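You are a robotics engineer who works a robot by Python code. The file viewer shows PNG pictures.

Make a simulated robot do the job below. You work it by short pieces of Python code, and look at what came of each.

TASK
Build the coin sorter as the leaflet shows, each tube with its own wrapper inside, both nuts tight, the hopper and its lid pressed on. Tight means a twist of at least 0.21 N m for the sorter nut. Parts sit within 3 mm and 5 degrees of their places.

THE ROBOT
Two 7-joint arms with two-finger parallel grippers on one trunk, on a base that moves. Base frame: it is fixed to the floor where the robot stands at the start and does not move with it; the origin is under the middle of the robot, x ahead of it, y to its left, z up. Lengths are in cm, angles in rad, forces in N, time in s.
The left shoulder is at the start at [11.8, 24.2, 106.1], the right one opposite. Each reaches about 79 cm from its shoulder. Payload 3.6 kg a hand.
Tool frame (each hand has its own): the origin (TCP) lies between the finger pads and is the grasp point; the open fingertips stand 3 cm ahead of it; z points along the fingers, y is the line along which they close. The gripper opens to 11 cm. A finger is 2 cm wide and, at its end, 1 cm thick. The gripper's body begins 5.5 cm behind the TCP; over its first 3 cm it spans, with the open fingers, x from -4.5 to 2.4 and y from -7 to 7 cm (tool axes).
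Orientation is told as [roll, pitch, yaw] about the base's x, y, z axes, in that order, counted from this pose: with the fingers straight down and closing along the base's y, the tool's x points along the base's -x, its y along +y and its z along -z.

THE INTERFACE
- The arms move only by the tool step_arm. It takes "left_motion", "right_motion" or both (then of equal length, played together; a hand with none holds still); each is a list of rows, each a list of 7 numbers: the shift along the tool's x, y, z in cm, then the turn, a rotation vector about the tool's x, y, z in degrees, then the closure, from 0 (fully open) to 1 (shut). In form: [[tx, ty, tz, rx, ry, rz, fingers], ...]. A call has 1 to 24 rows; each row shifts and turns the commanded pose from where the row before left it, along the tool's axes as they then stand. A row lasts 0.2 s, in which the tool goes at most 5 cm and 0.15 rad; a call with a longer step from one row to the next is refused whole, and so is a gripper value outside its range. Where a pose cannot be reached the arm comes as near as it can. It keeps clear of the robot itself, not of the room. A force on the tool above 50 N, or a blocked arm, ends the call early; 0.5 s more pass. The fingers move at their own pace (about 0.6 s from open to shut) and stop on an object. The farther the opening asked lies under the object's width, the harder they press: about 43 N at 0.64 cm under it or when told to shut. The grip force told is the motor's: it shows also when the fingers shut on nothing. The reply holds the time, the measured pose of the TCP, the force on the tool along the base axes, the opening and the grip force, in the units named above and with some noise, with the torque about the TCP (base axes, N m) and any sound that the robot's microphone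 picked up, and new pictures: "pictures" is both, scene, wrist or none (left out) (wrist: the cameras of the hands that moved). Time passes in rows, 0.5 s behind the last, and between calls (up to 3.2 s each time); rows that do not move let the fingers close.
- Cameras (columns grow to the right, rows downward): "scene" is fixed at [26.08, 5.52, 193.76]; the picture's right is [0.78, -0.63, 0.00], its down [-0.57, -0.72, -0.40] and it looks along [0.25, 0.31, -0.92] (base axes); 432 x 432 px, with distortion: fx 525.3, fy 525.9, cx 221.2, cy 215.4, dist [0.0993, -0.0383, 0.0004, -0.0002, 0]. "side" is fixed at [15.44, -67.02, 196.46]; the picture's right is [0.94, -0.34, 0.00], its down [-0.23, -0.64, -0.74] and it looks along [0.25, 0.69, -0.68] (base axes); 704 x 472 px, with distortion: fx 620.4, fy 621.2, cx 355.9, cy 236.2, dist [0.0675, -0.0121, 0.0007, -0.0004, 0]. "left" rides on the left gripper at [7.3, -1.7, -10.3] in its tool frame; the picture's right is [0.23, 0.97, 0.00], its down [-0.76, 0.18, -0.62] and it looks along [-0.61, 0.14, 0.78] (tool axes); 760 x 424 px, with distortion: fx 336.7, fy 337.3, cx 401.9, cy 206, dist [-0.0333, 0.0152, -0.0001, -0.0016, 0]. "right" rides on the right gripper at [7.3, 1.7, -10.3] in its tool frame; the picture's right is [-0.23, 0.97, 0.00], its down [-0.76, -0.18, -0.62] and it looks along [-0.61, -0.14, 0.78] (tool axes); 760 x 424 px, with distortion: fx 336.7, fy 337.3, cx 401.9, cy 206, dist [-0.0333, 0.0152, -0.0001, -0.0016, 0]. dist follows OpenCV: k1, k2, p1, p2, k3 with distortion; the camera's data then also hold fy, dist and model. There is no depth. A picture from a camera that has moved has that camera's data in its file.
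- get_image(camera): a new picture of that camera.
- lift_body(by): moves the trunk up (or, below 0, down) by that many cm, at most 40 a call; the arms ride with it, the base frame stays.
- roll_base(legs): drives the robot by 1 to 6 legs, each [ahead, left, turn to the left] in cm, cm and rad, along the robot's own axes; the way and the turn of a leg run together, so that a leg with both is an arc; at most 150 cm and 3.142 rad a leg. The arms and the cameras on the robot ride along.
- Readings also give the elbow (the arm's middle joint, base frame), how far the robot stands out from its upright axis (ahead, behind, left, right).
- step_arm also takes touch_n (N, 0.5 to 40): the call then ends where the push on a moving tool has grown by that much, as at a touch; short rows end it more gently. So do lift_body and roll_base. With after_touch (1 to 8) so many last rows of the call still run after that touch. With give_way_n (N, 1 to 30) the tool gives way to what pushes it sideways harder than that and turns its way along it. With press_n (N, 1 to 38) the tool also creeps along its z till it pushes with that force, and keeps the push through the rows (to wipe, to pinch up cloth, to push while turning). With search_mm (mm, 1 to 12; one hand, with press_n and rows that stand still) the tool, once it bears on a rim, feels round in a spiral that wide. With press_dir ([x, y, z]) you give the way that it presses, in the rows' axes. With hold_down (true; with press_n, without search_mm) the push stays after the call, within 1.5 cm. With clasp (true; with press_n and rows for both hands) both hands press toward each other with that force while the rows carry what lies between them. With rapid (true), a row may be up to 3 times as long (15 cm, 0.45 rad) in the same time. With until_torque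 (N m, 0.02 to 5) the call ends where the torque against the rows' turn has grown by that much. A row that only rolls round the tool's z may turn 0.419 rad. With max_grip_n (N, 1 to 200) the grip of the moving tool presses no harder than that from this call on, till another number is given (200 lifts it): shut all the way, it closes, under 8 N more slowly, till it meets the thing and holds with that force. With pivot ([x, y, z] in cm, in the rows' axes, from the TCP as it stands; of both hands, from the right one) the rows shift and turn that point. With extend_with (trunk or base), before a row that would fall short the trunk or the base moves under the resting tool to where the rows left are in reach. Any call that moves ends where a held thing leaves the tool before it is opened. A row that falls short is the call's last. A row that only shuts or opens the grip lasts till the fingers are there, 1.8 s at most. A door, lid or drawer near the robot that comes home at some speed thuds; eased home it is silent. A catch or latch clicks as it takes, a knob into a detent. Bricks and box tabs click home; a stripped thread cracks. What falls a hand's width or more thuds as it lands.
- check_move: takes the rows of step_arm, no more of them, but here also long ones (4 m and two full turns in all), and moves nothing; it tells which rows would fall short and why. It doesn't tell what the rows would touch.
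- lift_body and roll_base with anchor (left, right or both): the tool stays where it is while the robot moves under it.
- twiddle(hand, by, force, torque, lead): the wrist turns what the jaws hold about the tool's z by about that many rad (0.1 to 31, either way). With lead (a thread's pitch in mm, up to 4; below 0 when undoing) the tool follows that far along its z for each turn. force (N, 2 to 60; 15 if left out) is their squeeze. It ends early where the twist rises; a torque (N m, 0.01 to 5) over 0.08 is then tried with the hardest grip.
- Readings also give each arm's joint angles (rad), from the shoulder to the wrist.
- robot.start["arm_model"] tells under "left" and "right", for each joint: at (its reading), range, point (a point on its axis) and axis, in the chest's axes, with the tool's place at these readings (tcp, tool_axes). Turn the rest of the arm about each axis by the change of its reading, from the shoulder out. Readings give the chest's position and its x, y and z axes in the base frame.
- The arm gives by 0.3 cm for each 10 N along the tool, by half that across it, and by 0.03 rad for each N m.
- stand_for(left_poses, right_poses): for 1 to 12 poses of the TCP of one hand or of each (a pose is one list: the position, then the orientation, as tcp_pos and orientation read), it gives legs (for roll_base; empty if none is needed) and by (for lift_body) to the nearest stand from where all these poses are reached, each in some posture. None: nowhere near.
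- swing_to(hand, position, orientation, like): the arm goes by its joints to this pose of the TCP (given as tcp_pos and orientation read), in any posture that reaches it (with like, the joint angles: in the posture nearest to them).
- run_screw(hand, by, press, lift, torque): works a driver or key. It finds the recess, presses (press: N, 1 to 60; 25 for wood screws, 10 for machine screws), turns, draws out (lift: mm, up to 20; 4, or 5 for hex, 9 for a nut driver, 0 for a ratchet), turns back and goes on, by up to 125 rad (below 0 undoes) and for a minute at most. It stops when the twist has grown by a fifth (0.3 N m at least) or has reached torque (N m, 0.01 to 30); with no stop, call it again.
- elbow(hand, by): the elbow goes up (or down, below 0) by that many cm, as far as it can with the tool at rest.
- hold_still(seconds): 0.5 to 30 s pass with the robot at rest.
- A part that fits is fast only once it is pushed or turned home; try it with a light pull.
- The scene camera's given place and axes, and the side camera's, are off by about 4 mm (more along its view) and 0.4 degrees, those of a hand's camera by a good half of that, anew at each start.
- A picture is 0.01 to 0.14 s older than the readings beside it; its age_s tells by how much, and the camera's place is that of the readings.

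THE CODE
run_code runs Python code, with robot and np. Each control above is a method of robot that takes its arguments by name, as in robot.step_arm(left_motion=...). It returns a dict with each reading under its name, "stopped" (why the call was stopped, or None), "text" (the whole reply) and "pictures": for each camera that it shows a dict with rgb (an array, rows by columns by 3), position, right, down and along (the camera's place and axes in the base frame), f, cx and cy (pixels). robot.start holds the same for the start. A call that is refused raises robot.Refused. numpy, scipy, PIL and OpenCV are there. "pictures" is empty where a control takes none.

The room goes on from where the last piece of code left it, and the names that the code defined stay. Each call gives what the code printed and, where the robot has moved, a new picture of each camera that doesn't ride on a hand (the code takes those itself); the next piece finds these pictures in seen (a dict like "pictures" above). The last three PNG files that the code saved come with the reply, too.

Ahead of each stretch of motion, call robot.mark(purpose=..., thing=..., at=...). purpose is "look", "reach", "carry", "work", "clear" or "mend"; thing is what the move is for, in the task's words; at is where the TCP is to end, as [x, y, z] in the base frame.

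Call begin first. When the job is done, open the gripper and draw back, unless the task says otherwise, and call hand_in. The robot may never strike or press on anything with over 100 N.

Request:
begin()

```text
The code runs in /workdir/runs/start0.
clock: 0.0
left_tcp_pos: [32.71, 46.64, 107.23]
left_orientation: [0.002, -0.004, 0.0]
left_wrist_force: [0.6, 0.3, 0.4]
left_moment: [0.02, 0.0, 0.03]
left_gripper_width: 11.0
left_grip_force: 0.0
left_joint angles: [0.806, 2.34, -0.361, 2.033, 2.861, -1.847, 0.684]
left_elbow: [3.51, 47.13, 125.84]
right_tcp_pos: [56.32, -35.43, 106.01]
right_orientation: [-0.001, 0.0, 0.001]
right_wrist_force: [0.6, -0.8, 0.3]
right_moment: [0.01, -0.03, 0.03]
right_gripper_width: 11.02
right_grip_force: 0.1
right_joint angles: [2.309, 0.899, -1.658, 1.401, -2.25, 2.414, 2.751]
right_elbow: [31.42, -46.76, 115.48]
trunk travel left (down, up): [-18.0, 58.3]
robot x, y, heading: [-0.16, 0.23, 0.005]
stands out: [61.7, 27.0, 54.5, 53.3]
chest position: [9.87, -0.0, 106.67]
chest axes: [[0.9611, 0.0, -0.276], [0.0, 1.0, 0.0], [0.276, 0.0, 0.9611]]
at 0 s; pictures: scene, side
```

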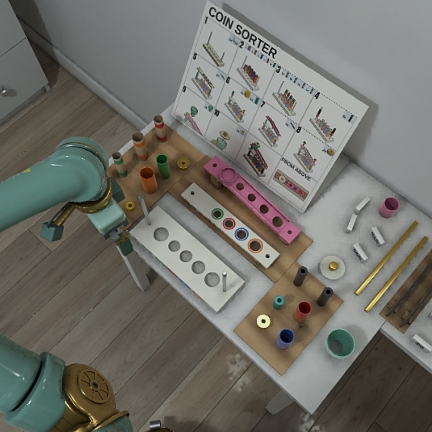

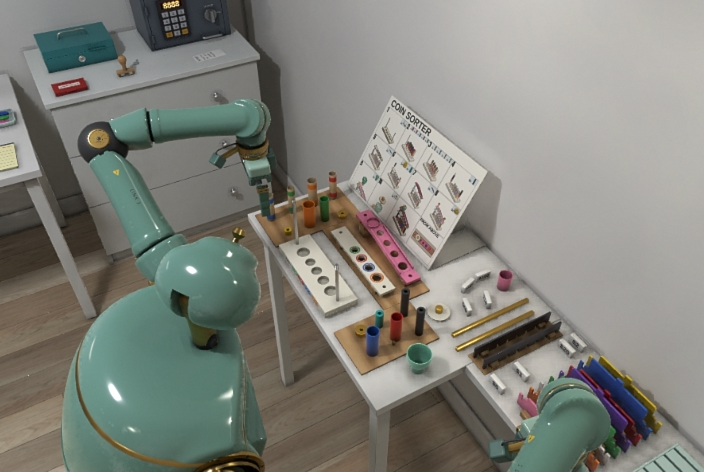

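```python
import numpy as np, cv2, os, json
from PIL import Image
print(robot.start.keys())
for k,v in robot.start.items():
    if k not in ('pictures','text'): print(k, v)
P={}
for c in ['scene','side','left','right']:
    r=robot.get_image(camera=c)
    P[c]=r['pictures'][c]
    print(c,{k:v for k,v in P[c].items() if k!='rgb'})
def save(name,img,scale=1,box=None):
    im=Image.fromarray(np.asarray(img).astype(np.uint8))
    if box: im=im.crop(box)
    if scale!=1: im=im.resize((int(im.width*scale),int(im.height*scale)),Image.LANCZOS)
    im.save(name)
save('scene_big.png',P['scene']['rgb'],3)
save('l.png',P['left']['rgb'],1.5)
save('r.png',P['right']['rgb'],1.5)
print(os.getcwd())
```

```text
dict_keys(['stopped', 'text', 'clock', 'left_tcp_pos', 'left_orientation', 'left_wrist_force', 'left_moment', 'left_gripper_width', 'left_grip_force', 'left_joint angles', 'left_elbow', 'right_tcp_pos', 'right_orientation', 'right_wrist_force', 'right_moment', 'right_gripper_width', 'right_grip_force', 'right_joint angles', 'right_elbow', 'trunk travel left (down, up)', 'robot x, y, heading', 'stands out', 'chest position', 'chest axes', 'pictures', 'arm_model'])
stopped None
clock 0.0
left_tcp_pos [32.71, 46.64, 107.23]
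left_orientation [0.002, -0.004, 0.0]
left_wrist_force [0.6, 0.3, 0.4]
left_moment [0.02, 0.0, 0.03]
left_gripper_width 11.0
left_grip_force 0.0
left_joint angles [0.806, 2.34, -0.361, 2.033, 2.861, -1.847, 0.684]
left_elbow [3.51, 47.13, 125.84]
right_tcp_pos [56.32, -35.43, 106.01]
right_orientation [-0.001, 0.0, 0.001]
right_wrist_force [0.6, -0.8, 0.3]
right_moment [0.01, -0.03, 0.03]
right_gripper_width 11.02
right_grip_force 0.1
right_joint angles [2.309, 0.899, -1.658, 1.401, -2.25, 2.414, 2.751]
right_elbow [31.42, -46.76, 115.48]
trunk travel left (down, up) [-18.0, 58.3]
robot x, y, heading [-0.16, 0.23, 0.005]
stands out [61.7, 27.0, 54.5, 53.3]
chest position [9.87, -0.0, 106.67]
chest axes [[0.9611, 0.0, -0.276], [0.0, 1.0, 0.0], [0.276, 0.0, 0.9611]]
arm_model {'left': {'at': [0.80564, 2.34049, -0.36111, 2.03244, 2.8599, -1.84621, 0.68487], 'range': [[-1.15192, 2.96706], [-0.40143, 2.56563], [-2.56563, 2.56563], [0.03491, 2.51327], [-2.86234, 2.86234], [-2.86234, 2.86234], [-3.00197, 3.00197]], 'point': [[1.94, 17.36, 0.01], [1.94, 24.17, 0.02], [-2.77, 30.89, 4.52], [-11.31, 47.29, 16.5], [-2.63, 48.56, 20.55], [16.32, 46.61, 25.11], [17.85, 46.63, 19.83]], 'axis': [[0.0, -1.0, 0.0], [0.6922, 0.0, 0.7217], [0.5023, -0.7181, -0.4818], [0.2403, 0.6511, -0.72], [-0.9674, 0.0998, -0.2326], [-0.6646, -0.6728, 0.3251], [-0.2791, -0.0037, 0.9603]], 'slides': [False, False, False, False, False, False, False], 'tcp': [21.62, 46.68, 6.86], 'tool_axes': [[-0.9603, -0.0005, -0.2791], [-0.0015, 1.0, 0.0034], [0.2791, 0.0037, -0.9603]]}, 'right': {'at': [2.30907, 0.89867, -1.65824, 1.40132, -2.2499, 2.41414, 2.74994], 'range': [[-1.15192, 2.96706], [-0.40143, 2.56563], [-2.56563, 2.56563], [0.03491, 2.51327], [-2.86234, 2.86234], [-2.86234, 2.86234], [-3.00197, 3.00197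]], 'point': [[1.94, -17.37, 0.01], [1.94, -24.17, 0.01], [6.24, -31.5, 3.94], [18.15, -46.78, 14.44], [25.64, -44.92, 20.25], [39.42, -35.53, 30.52], [40.94, -35.52, 25.24]], 'axis': [[0.0, -1.0, 0.0], [0.6734, 0.0, -0.7393], [0.4603, -0.7825, 0.4193], [-0.6204, 0.0543, 0.7824], [0.7036, 0.4794, 0.5245], [0.4558, 0.8004, -0.3894], [0.2761, 0.0001, -0.9611]], 'slides': [False, False, False, False, False, False, False], 'tcp': [44.67, -35.52, 12.26], 'tool_axes': [[-0.9611, 0.0, -0.2761], [0.0, 1.0, 0.0001], [0.2761, 0.0001, -0.9611]]}}
scene {'position': array([ 26.08,   5.52, 193.76]), 'right': array([ 0.78  , -0.6257,  0.    ]), 'down': array([-0.574 , -0.7155, -0.3983]), 'along': array([ 0.2492,  0.3107, -0.9173]), 'f': 525.3, 'cx': 221.2, 'cy': 215.4, 'fy': 525.9, 'dist': array([ 0.0993, -0.0383,  0.0004, -0.0002,  0.    ]), 'model': 'radial', 'age_s': 0.032}
side {'position': array([ 15.44, -67.02, 196.46]), 'right': array([ 0.94  , -0.3412,  0.    ]), 'down': array([-0.2306, -0.6354, -0.737 ]), 'along': array([ 0.2514,  0.6928, -0.6759]), 'f': 620.4, 'cx': 355.9, 'cy': 236.2, 'fy': 621.2, 'dist': array([ 0.0675, -0.0121,  0.0007, -0.0004,  0.    ]), 'model': 'radial', 'age_s': 0.03}
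left {'position': array([ 25.35,  44.83, 117.39]), 'right': array([-0.2284,  0.9735,  0.0022]), 'down': array([0.7604, 0.177 , 0.6249]), 'along': array([ 0.6081,  0.1444, -0.7806]), 'f': 336.7, 'cx': 401.9, 'cy': 206.0, 'fy': 337.3, 'dist': array([-0.0333,  0.0152, -0.0001, -0.0016,  0.    ]), 'model': 'radial', 'age_s': 0.033}
right {'position': array([ 48.96, -33.79, 116.38]), 'right': array([ 0.2271,  0.9738, -0.0017]), 'down': array([ 0.7625, -0.1768,  0.6223]), 'along': array([ 0.6058, -0.1427, -0.7828]), 'f': 336.7, 'cx': 401.9, 'cy': 206.0, 'fy': 337.3, 'dist': array([-0.0333,  0.0152, -0.0001, -0.0016,  0.    ]), 'model': 'radial', 'age_s': 0.035}
/workdir/runs/start0
at 0 s; pictures: scene_big.png, l.png, r.png
```

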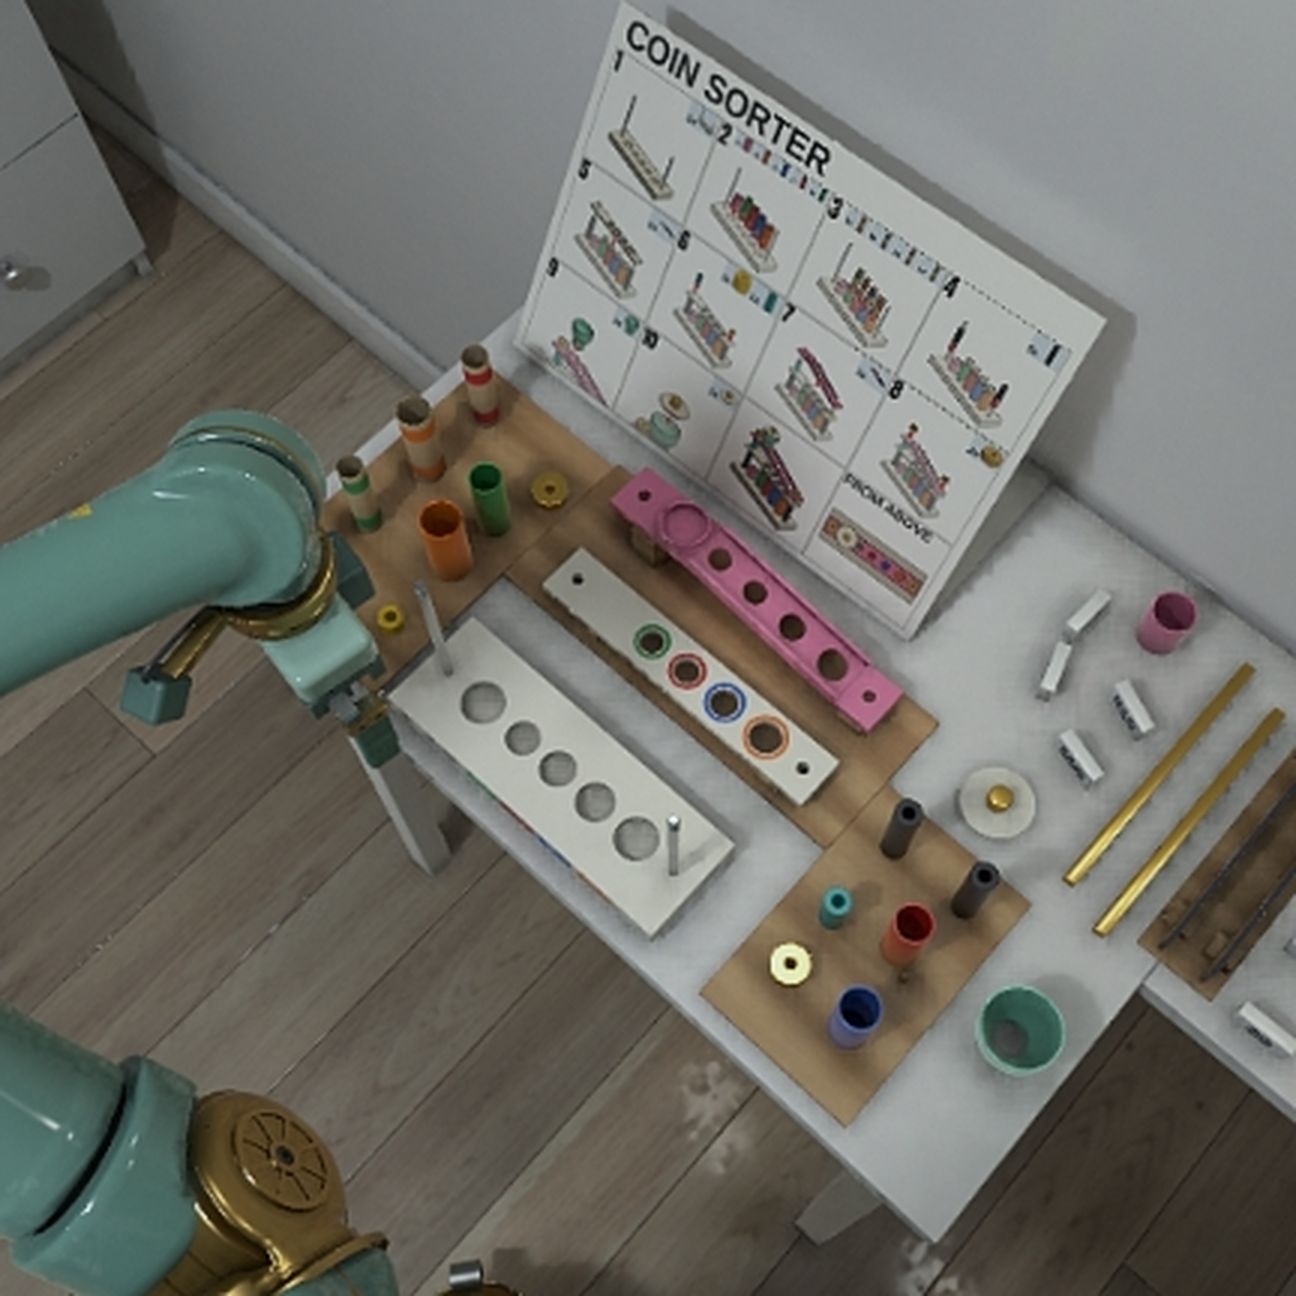

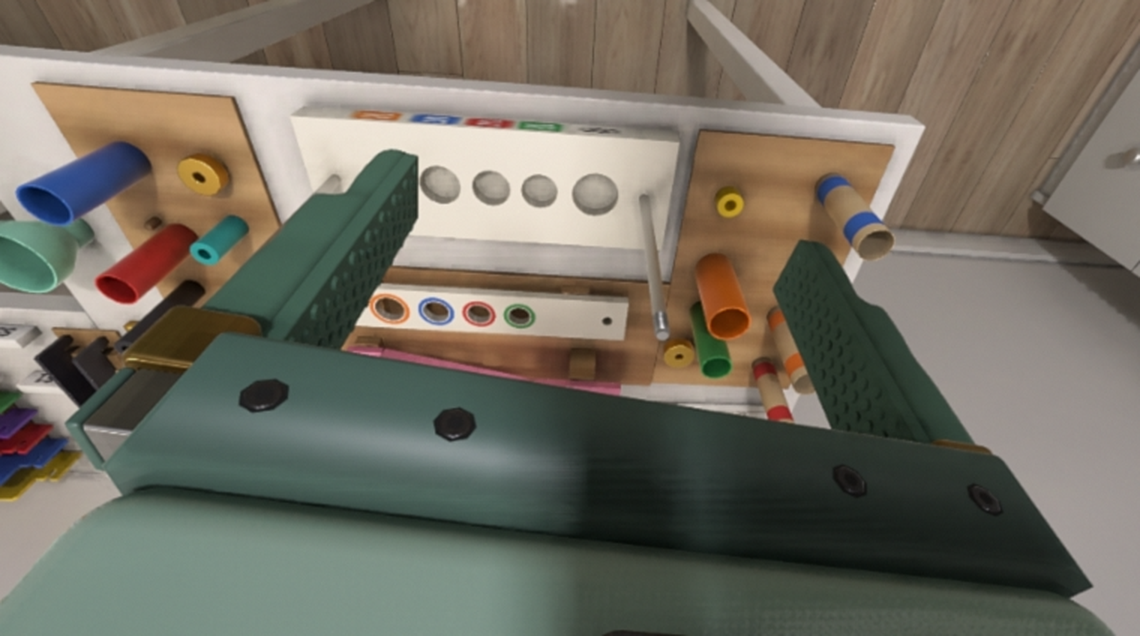

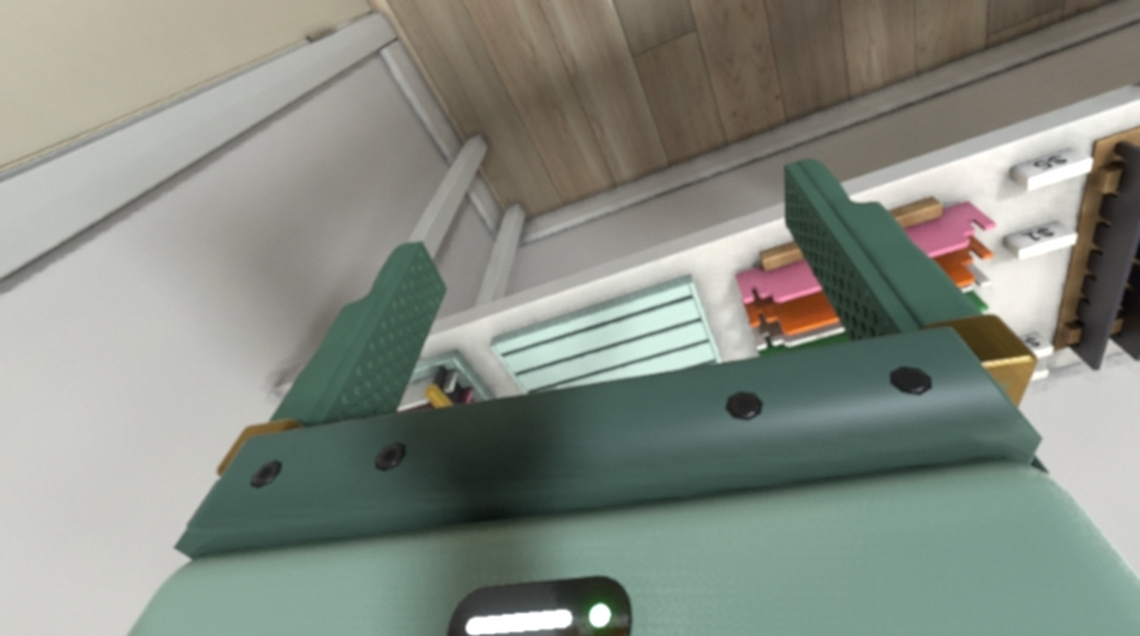

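```python
def avg(c,n=8):
    acc=None
    for i in range(n):
        p=robot.get_image(camera=c)['pictures'][c]
        a=p['rgb'].astype(np.float32)
        acc=a if acc is None else acc+a
    q=dict(p); q['rgb']=acc/n
    return q
S0=avg('scene'); D0=avg('side'); L0=avg('left',4)
save('side_big.png',D0['rgb'],4,(230,70,560,420))
save('leaf1.png',S0['rgb'],6,(165,0,380,220))
save('leaf2.png',D0['rgb'],7,(340,90,500,275))
```

```text
at 0 s; pictures: side_big.png, leaf1.png, leaf2.png
```

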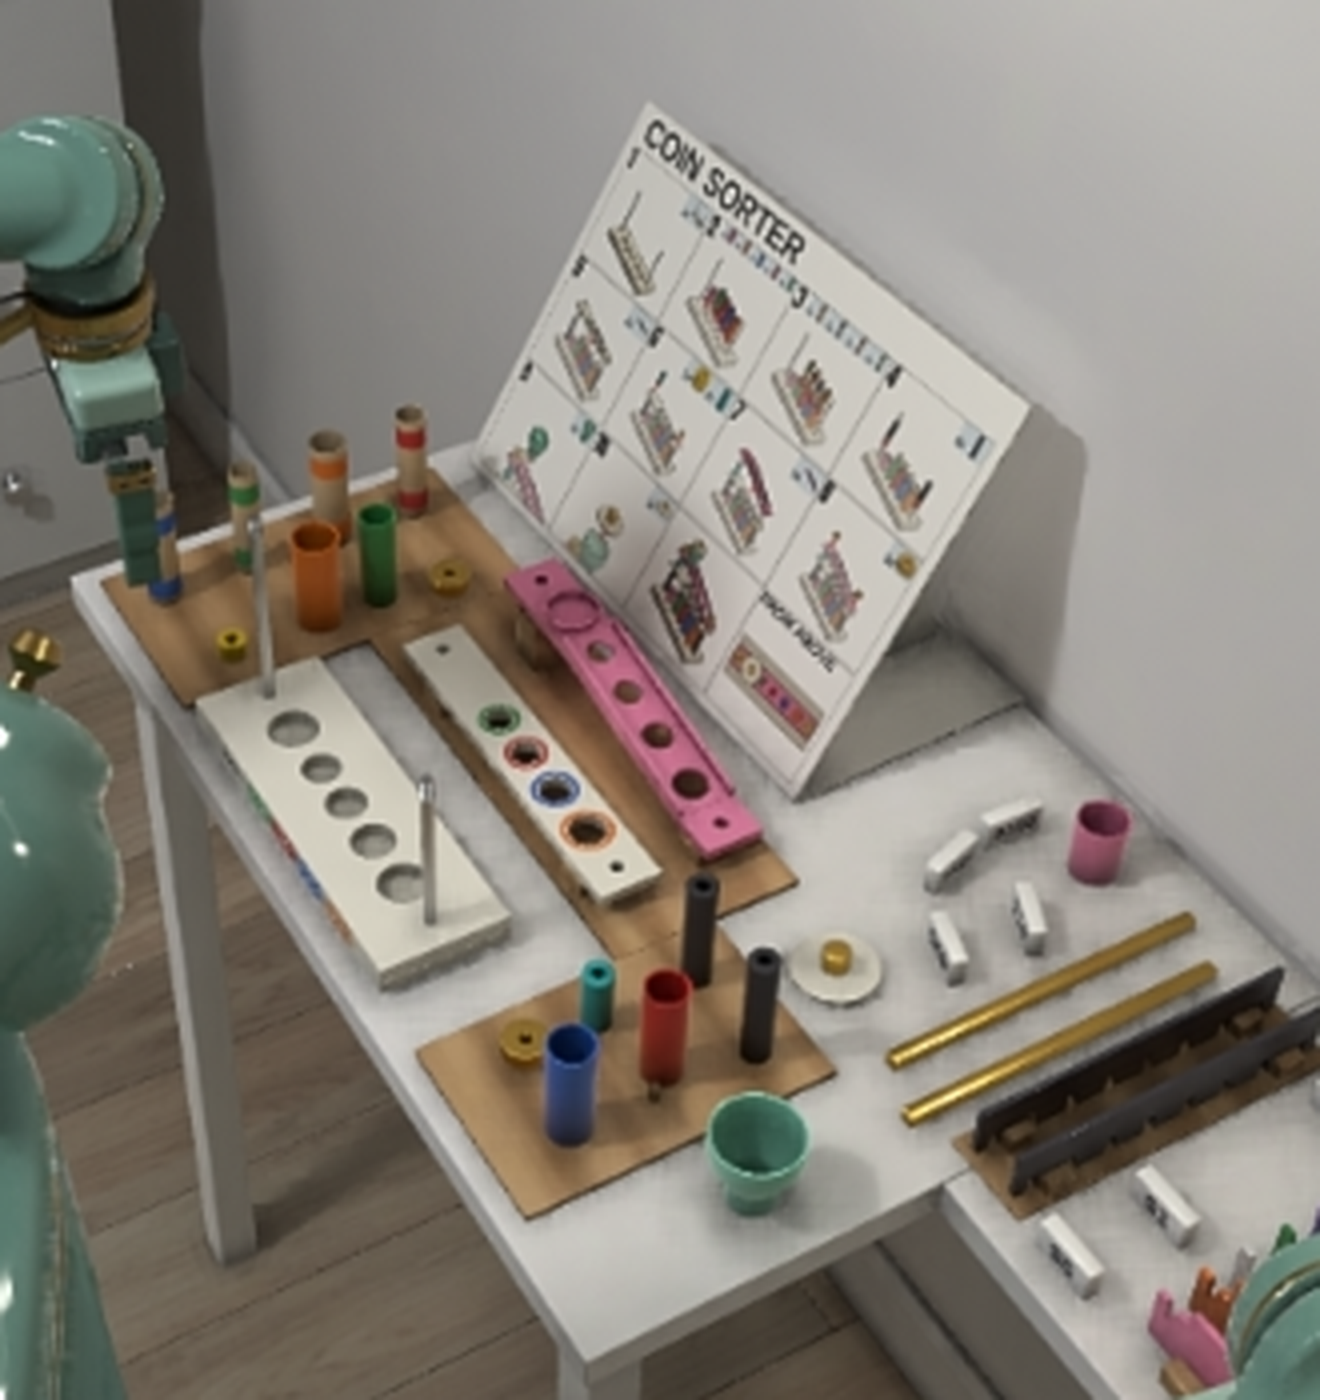

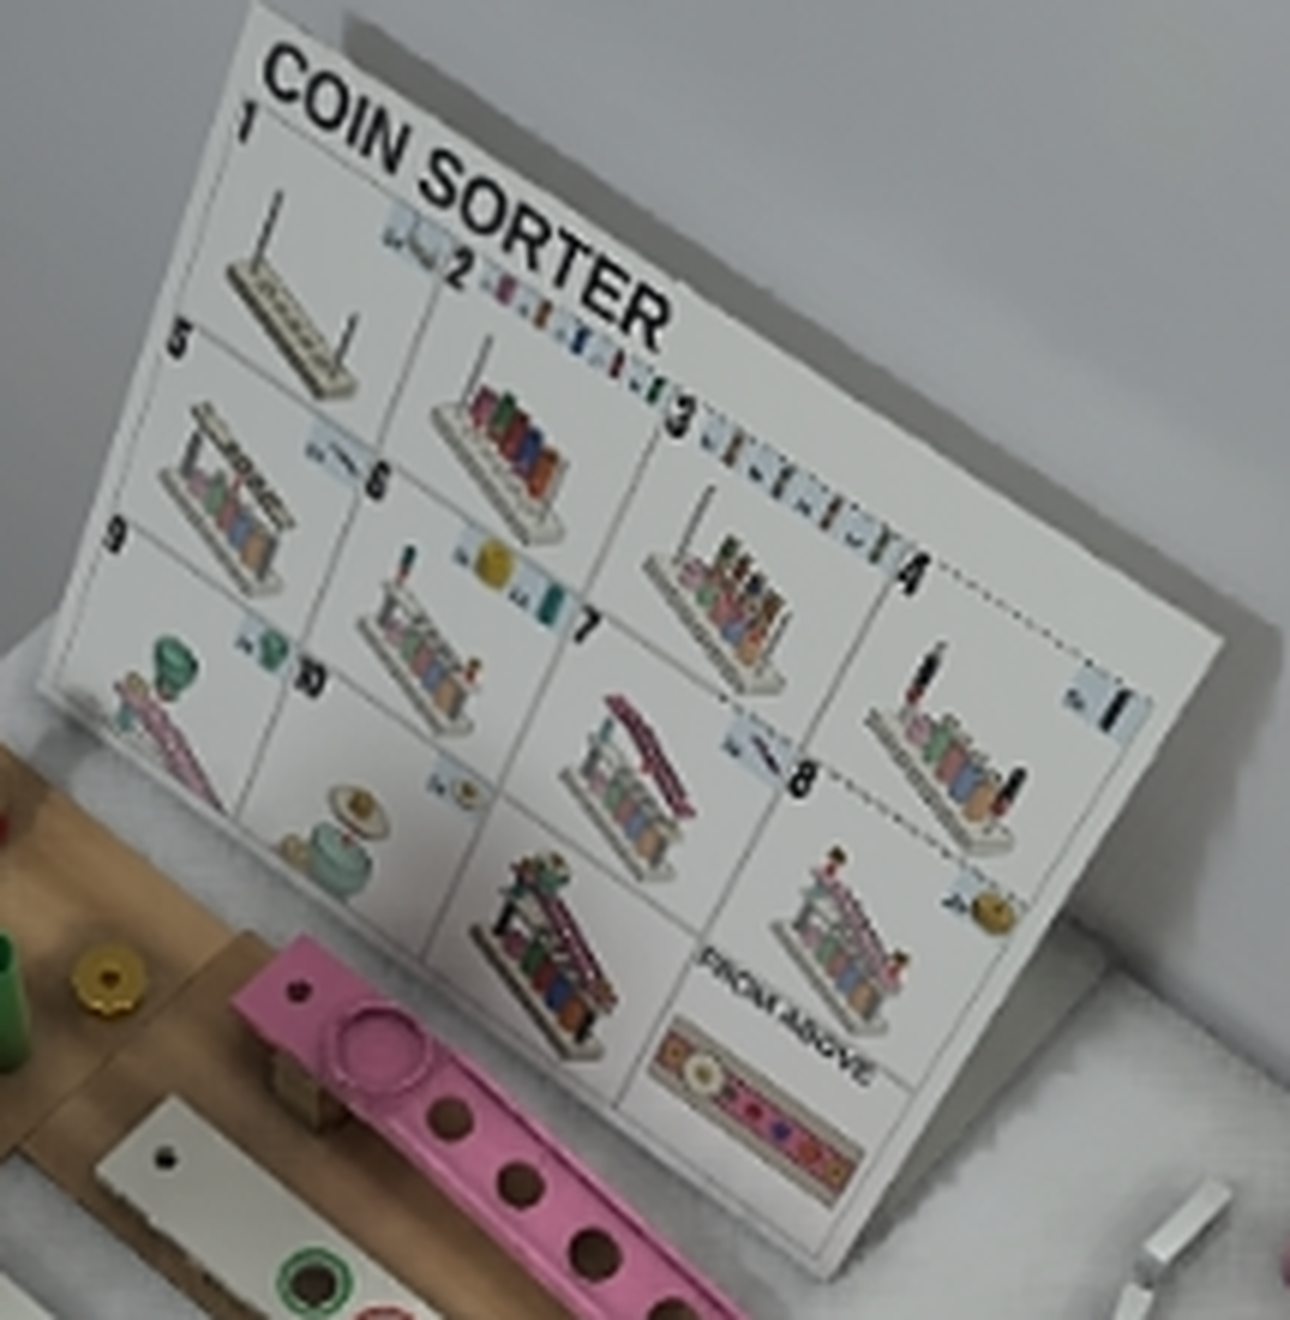

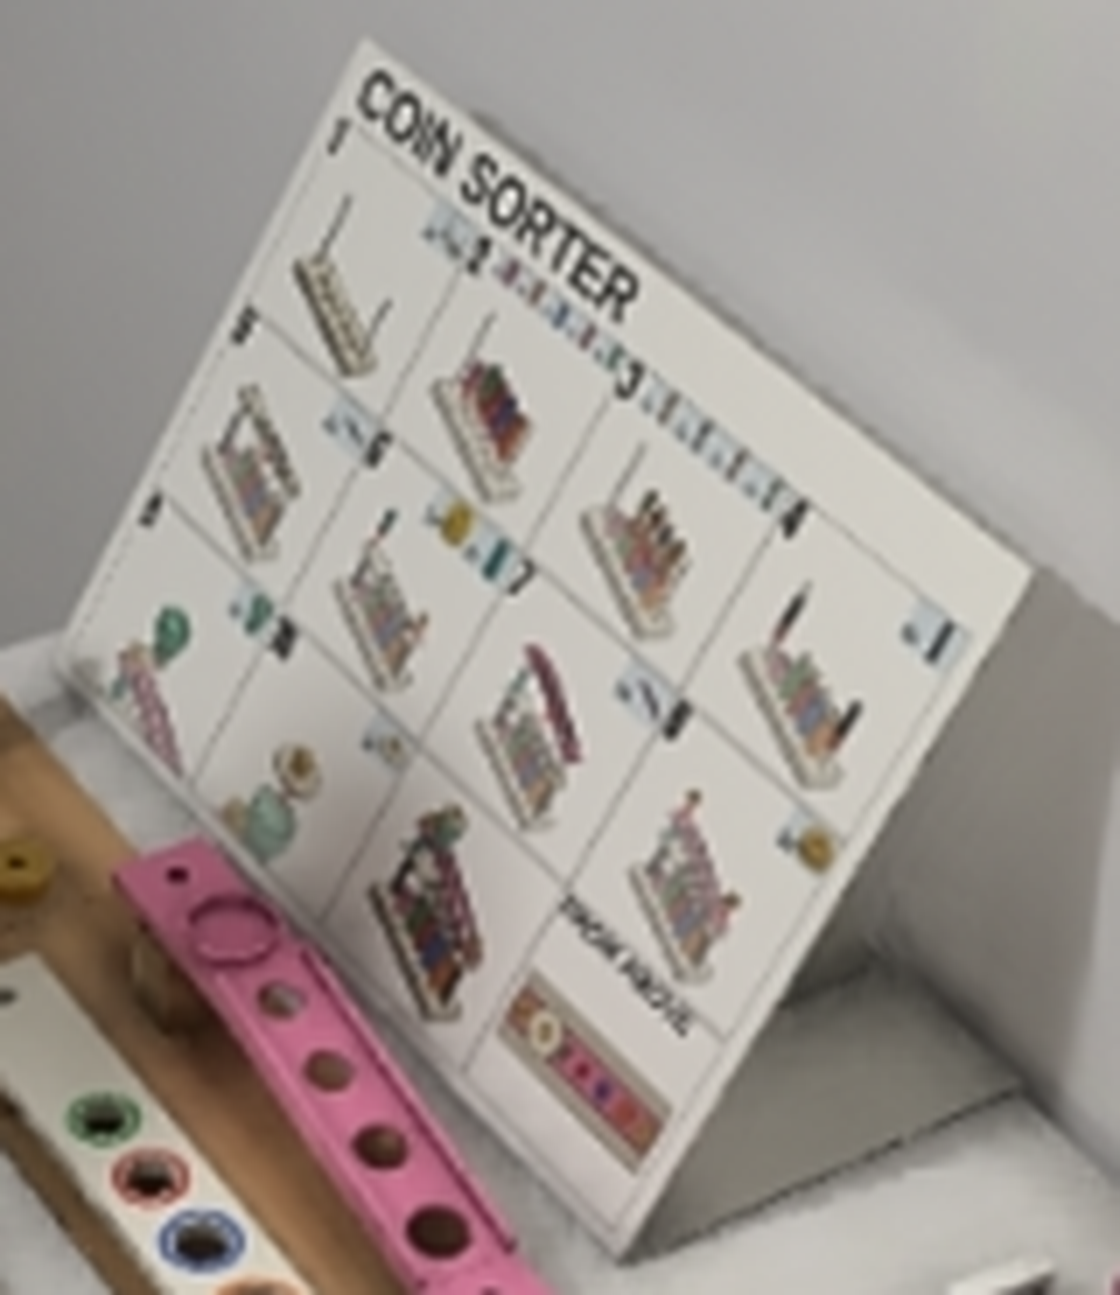

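```python
lib = r'''
import numpy as np, cv2
from PIL import Image, ImageDraw
from scipy.spatial.transform import Rotation as Rot
def Kof(c): return np.array([[c['f'],0,c['cx']],[0,c['fy'],c['cy']],[0,0,1.]])
def Rcam(c):
    M=np.array([c['right'],c['down'],c['along']],float)
    U,_,Vt=np.linalg.svd(M); return U@Vt
def proj(c,X):
    X=np.atleast_2d(np.asarray(X,float))
    Y=(X-c['position'])@Rcam(c).T
    x=Y[:,0]/Y[:,2]; y=Y[:,1]/Y[:,2]
    k1,k2,p1,p2,k3=c['dist']; r2=x*x+y*y
    f=1+k1*r2+k2*r2*r2+k3*r2**3
    xd=x*f+2*p1*x*y+p2*(r2+2*x*x); yd=y*f+p1*(r2+2*y*y)+2*p2*x*y
    return np.stack([c['f']*xd+c['cx'],c['fy']*yd+c['cy']],1)
def ray(c,uv):
    p=cv2.undistortPointsIter(np.array(uv,float).reshape(-1,1,2),Kof(c),np.array(c['dist'],float),None,None,(3,50,1e-9)).reshape(-1,2)
    d=np.c_[p,np.ones(len(p))]@Rcam(c)
    d/=np.linalg.norm(d,axis=1)[:,None]
    return d if np.ndim(uv)>1 else d[0]
def onz(c,uv,z):
    d=ray(c,uv); t=(z-c['position'][2])/d[...,2]
    return c['position']+d*np.asarray(t)[...,None]
def tri(obs):
    A=np.zeros((3,3)); b=np.zeros(3)
    for c,uv in obs:
        d=ray(c,uv); M=np.eye(3)-np.outer(d,d); A+=M; b+=M@c['position']
    X=np.linalg.solve(A,b)
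    return X,[np.round(proj(c,X)[0]-np.array(uv),1) for c,uv in obs]
def crop(name,c,box,scale,grid=10,pts=None,lines=None,gamma=1.0):
    a=np.clip(np.asarray(c['rgb'],float),0,255)
    if gamma!=1: a=255*(a/255)**gamma
    x0,y0,x1,y1=[int(v) for v in box]
    im=Image.fromarray(a.astype(np.uint8)).crop((x0,y0,x1,y1)).resize((int((x1-x0)*scale),int((y1-y0)*scale)),Image.BICUBIC)
    d=ImageDraw.Draw(im)
    T=lambda u,v:((u-x0+0.5)*scale,(v-y0+0.5)*scale)
    if grid:
        for u in range(-(-x0//grid)*grid,x1,grid):
            X,_=T(u,0); d.line([(X,0),(X,8)],fill=(255,255,0)); d.text((X+2,8),str(u),fill=(255,255,0))
            for v in range(-(-y0//grid)*grid,y1,grid):
                _,Y=T(0,v); d.point([(X,Y),(X+1,Y),(X,Y+1),(X+1,Y+1)],fill=(0,255,255))
        for v in range(-(-y0//grid)*grid,y1,grid):
            _,Y=T(0,v); d.line([(0,Y),(8,Y)],fill=(255,255,0)); d.text((10,Y-5),str(v),fill=(255,255,0))
    if pts is not None:
        for u,v in pts:
            X,Y=T(u,v); d.line([(X-4,Y),(X+4,Y)],fill=(255,0,0)); d.line([(X,Y-4),(X,Y+4)],fill=(255,0,0))
    if lines is not None:
        for L in lines:
            d.line([T(u,v) for u,v in L],fill=(255,0,255),width=1)
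    if name: im.save(name)
    return im
def circ(C,r,n=48):
    t=np.linspace(0,2*np.pi,n+1)
    return np.array(C,float)+np.stack([r*np.cos(t),r*np.sin(t),0*t],1)
'''
open('lib.py','w').write(lib); exec(lib)
crop('a.png',S0,(100,100,260,260),8)
crop('b.png',S0,(200,180,410,390),6)
crop('c.png',L0,(0,30,640,300),2.5,grid=20)
```

```text
at 0 s; pictures: a.png, b.png, c.png
```

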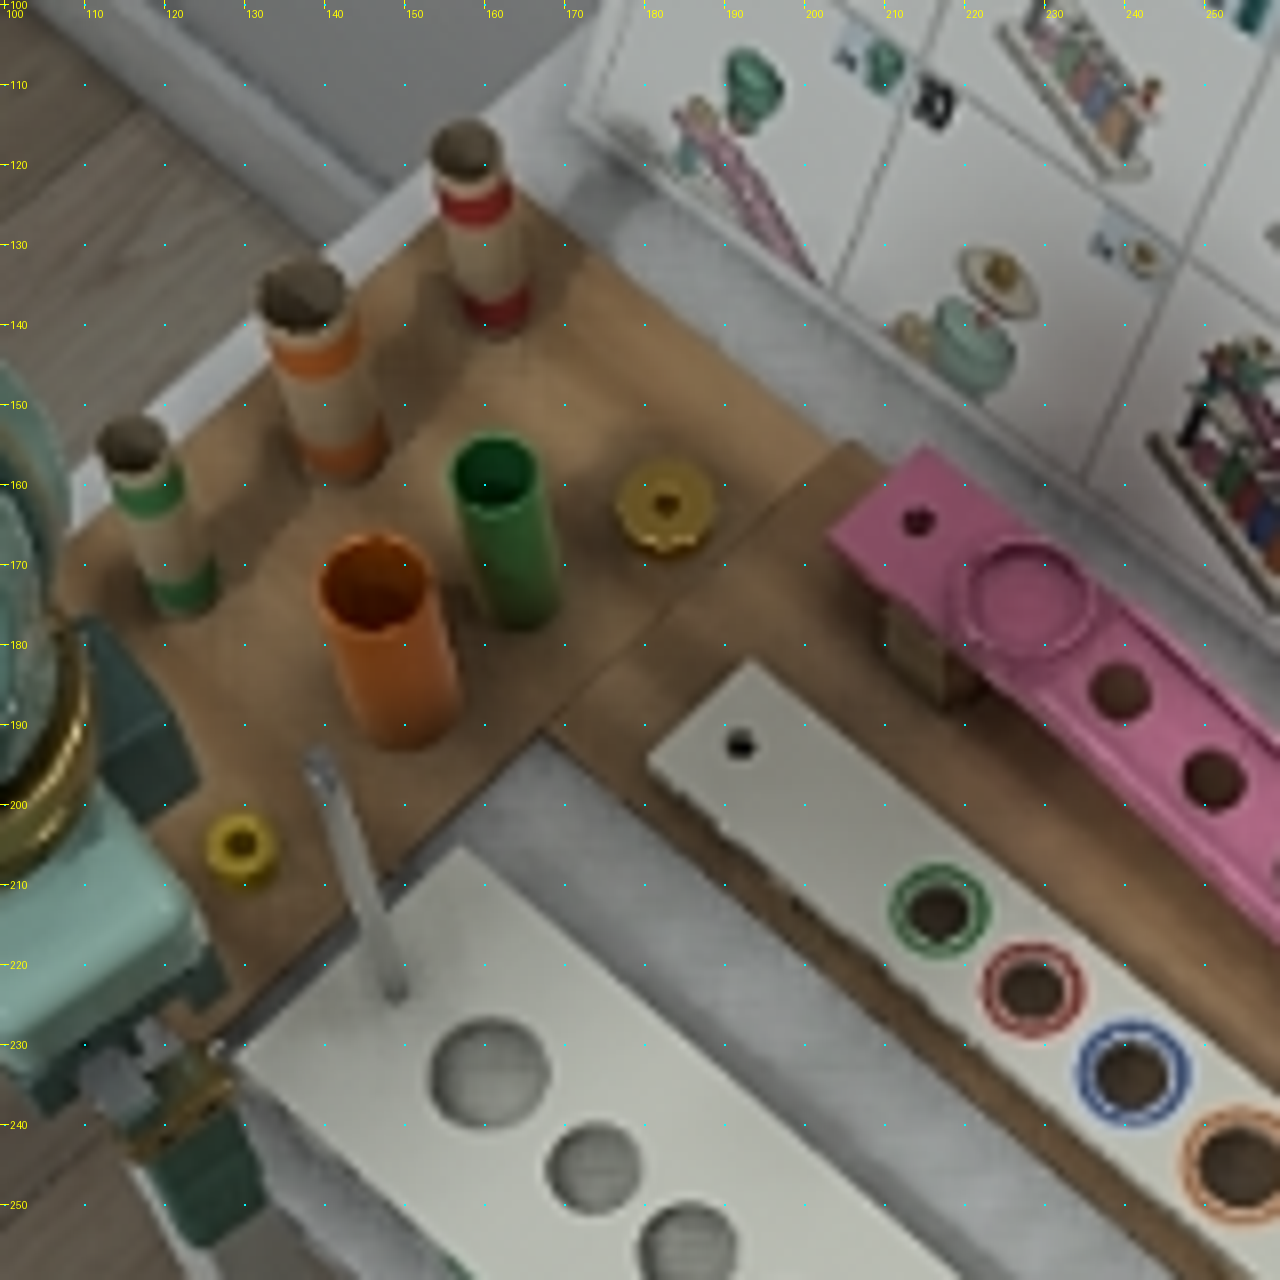

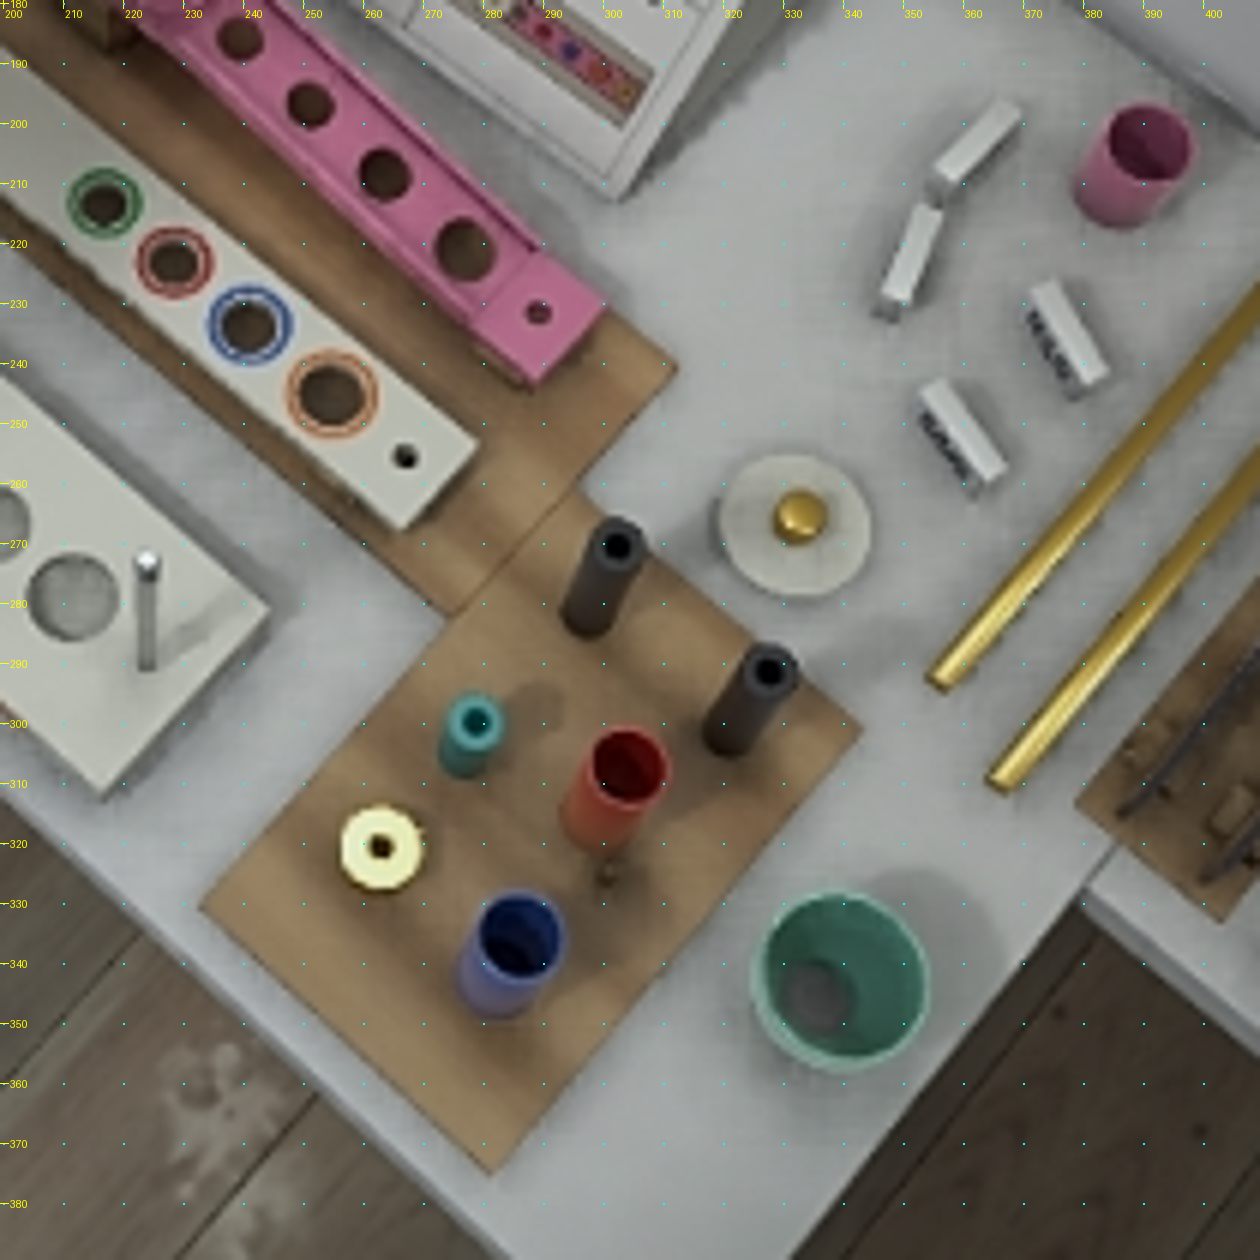

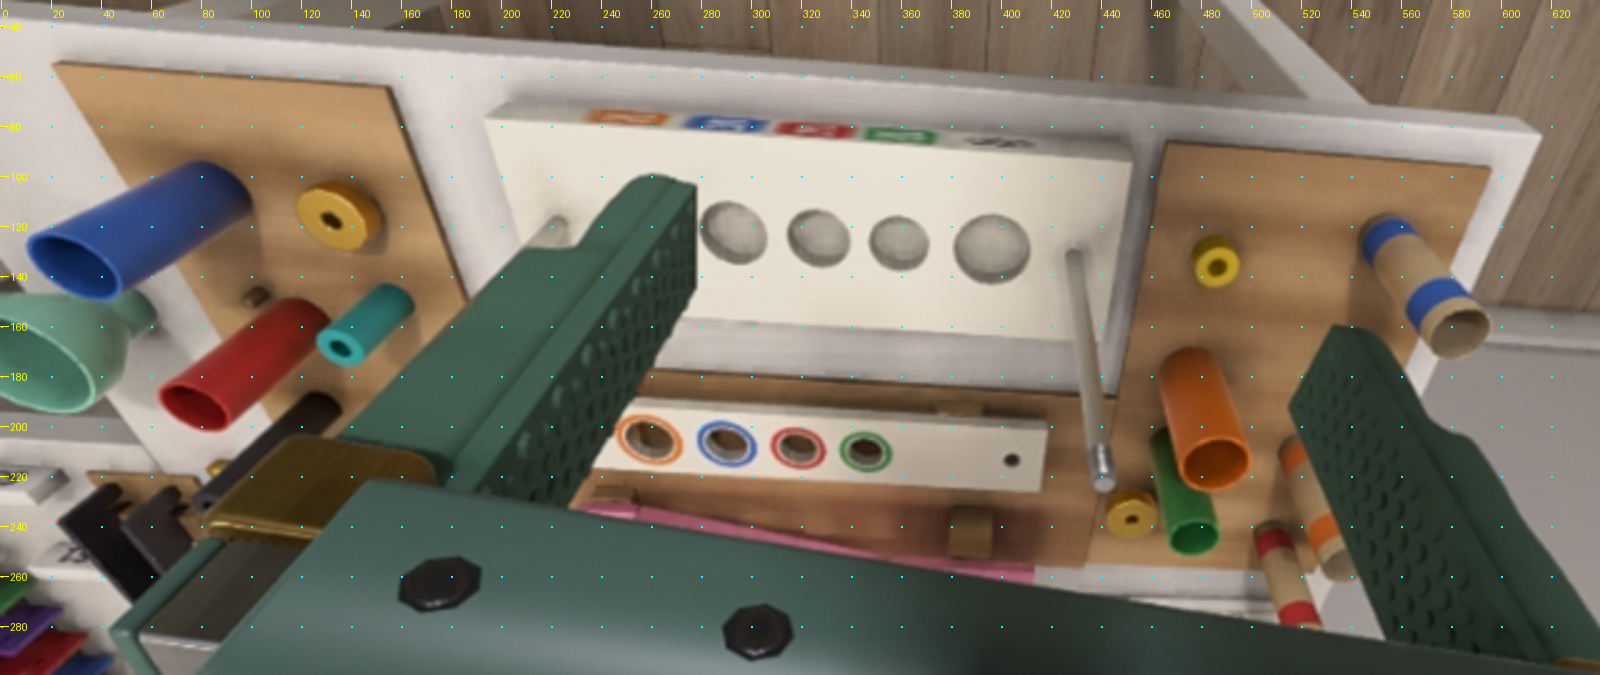

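```python
crop('a.png',D0,(245,160,400,300),8)
crop('b.png',D0,(320,250,530,390),6)
crop('c.png',S0,(120,190,260,320),8)
```

```text
at 0 s; pictures: a.png, b.png, c.png
```

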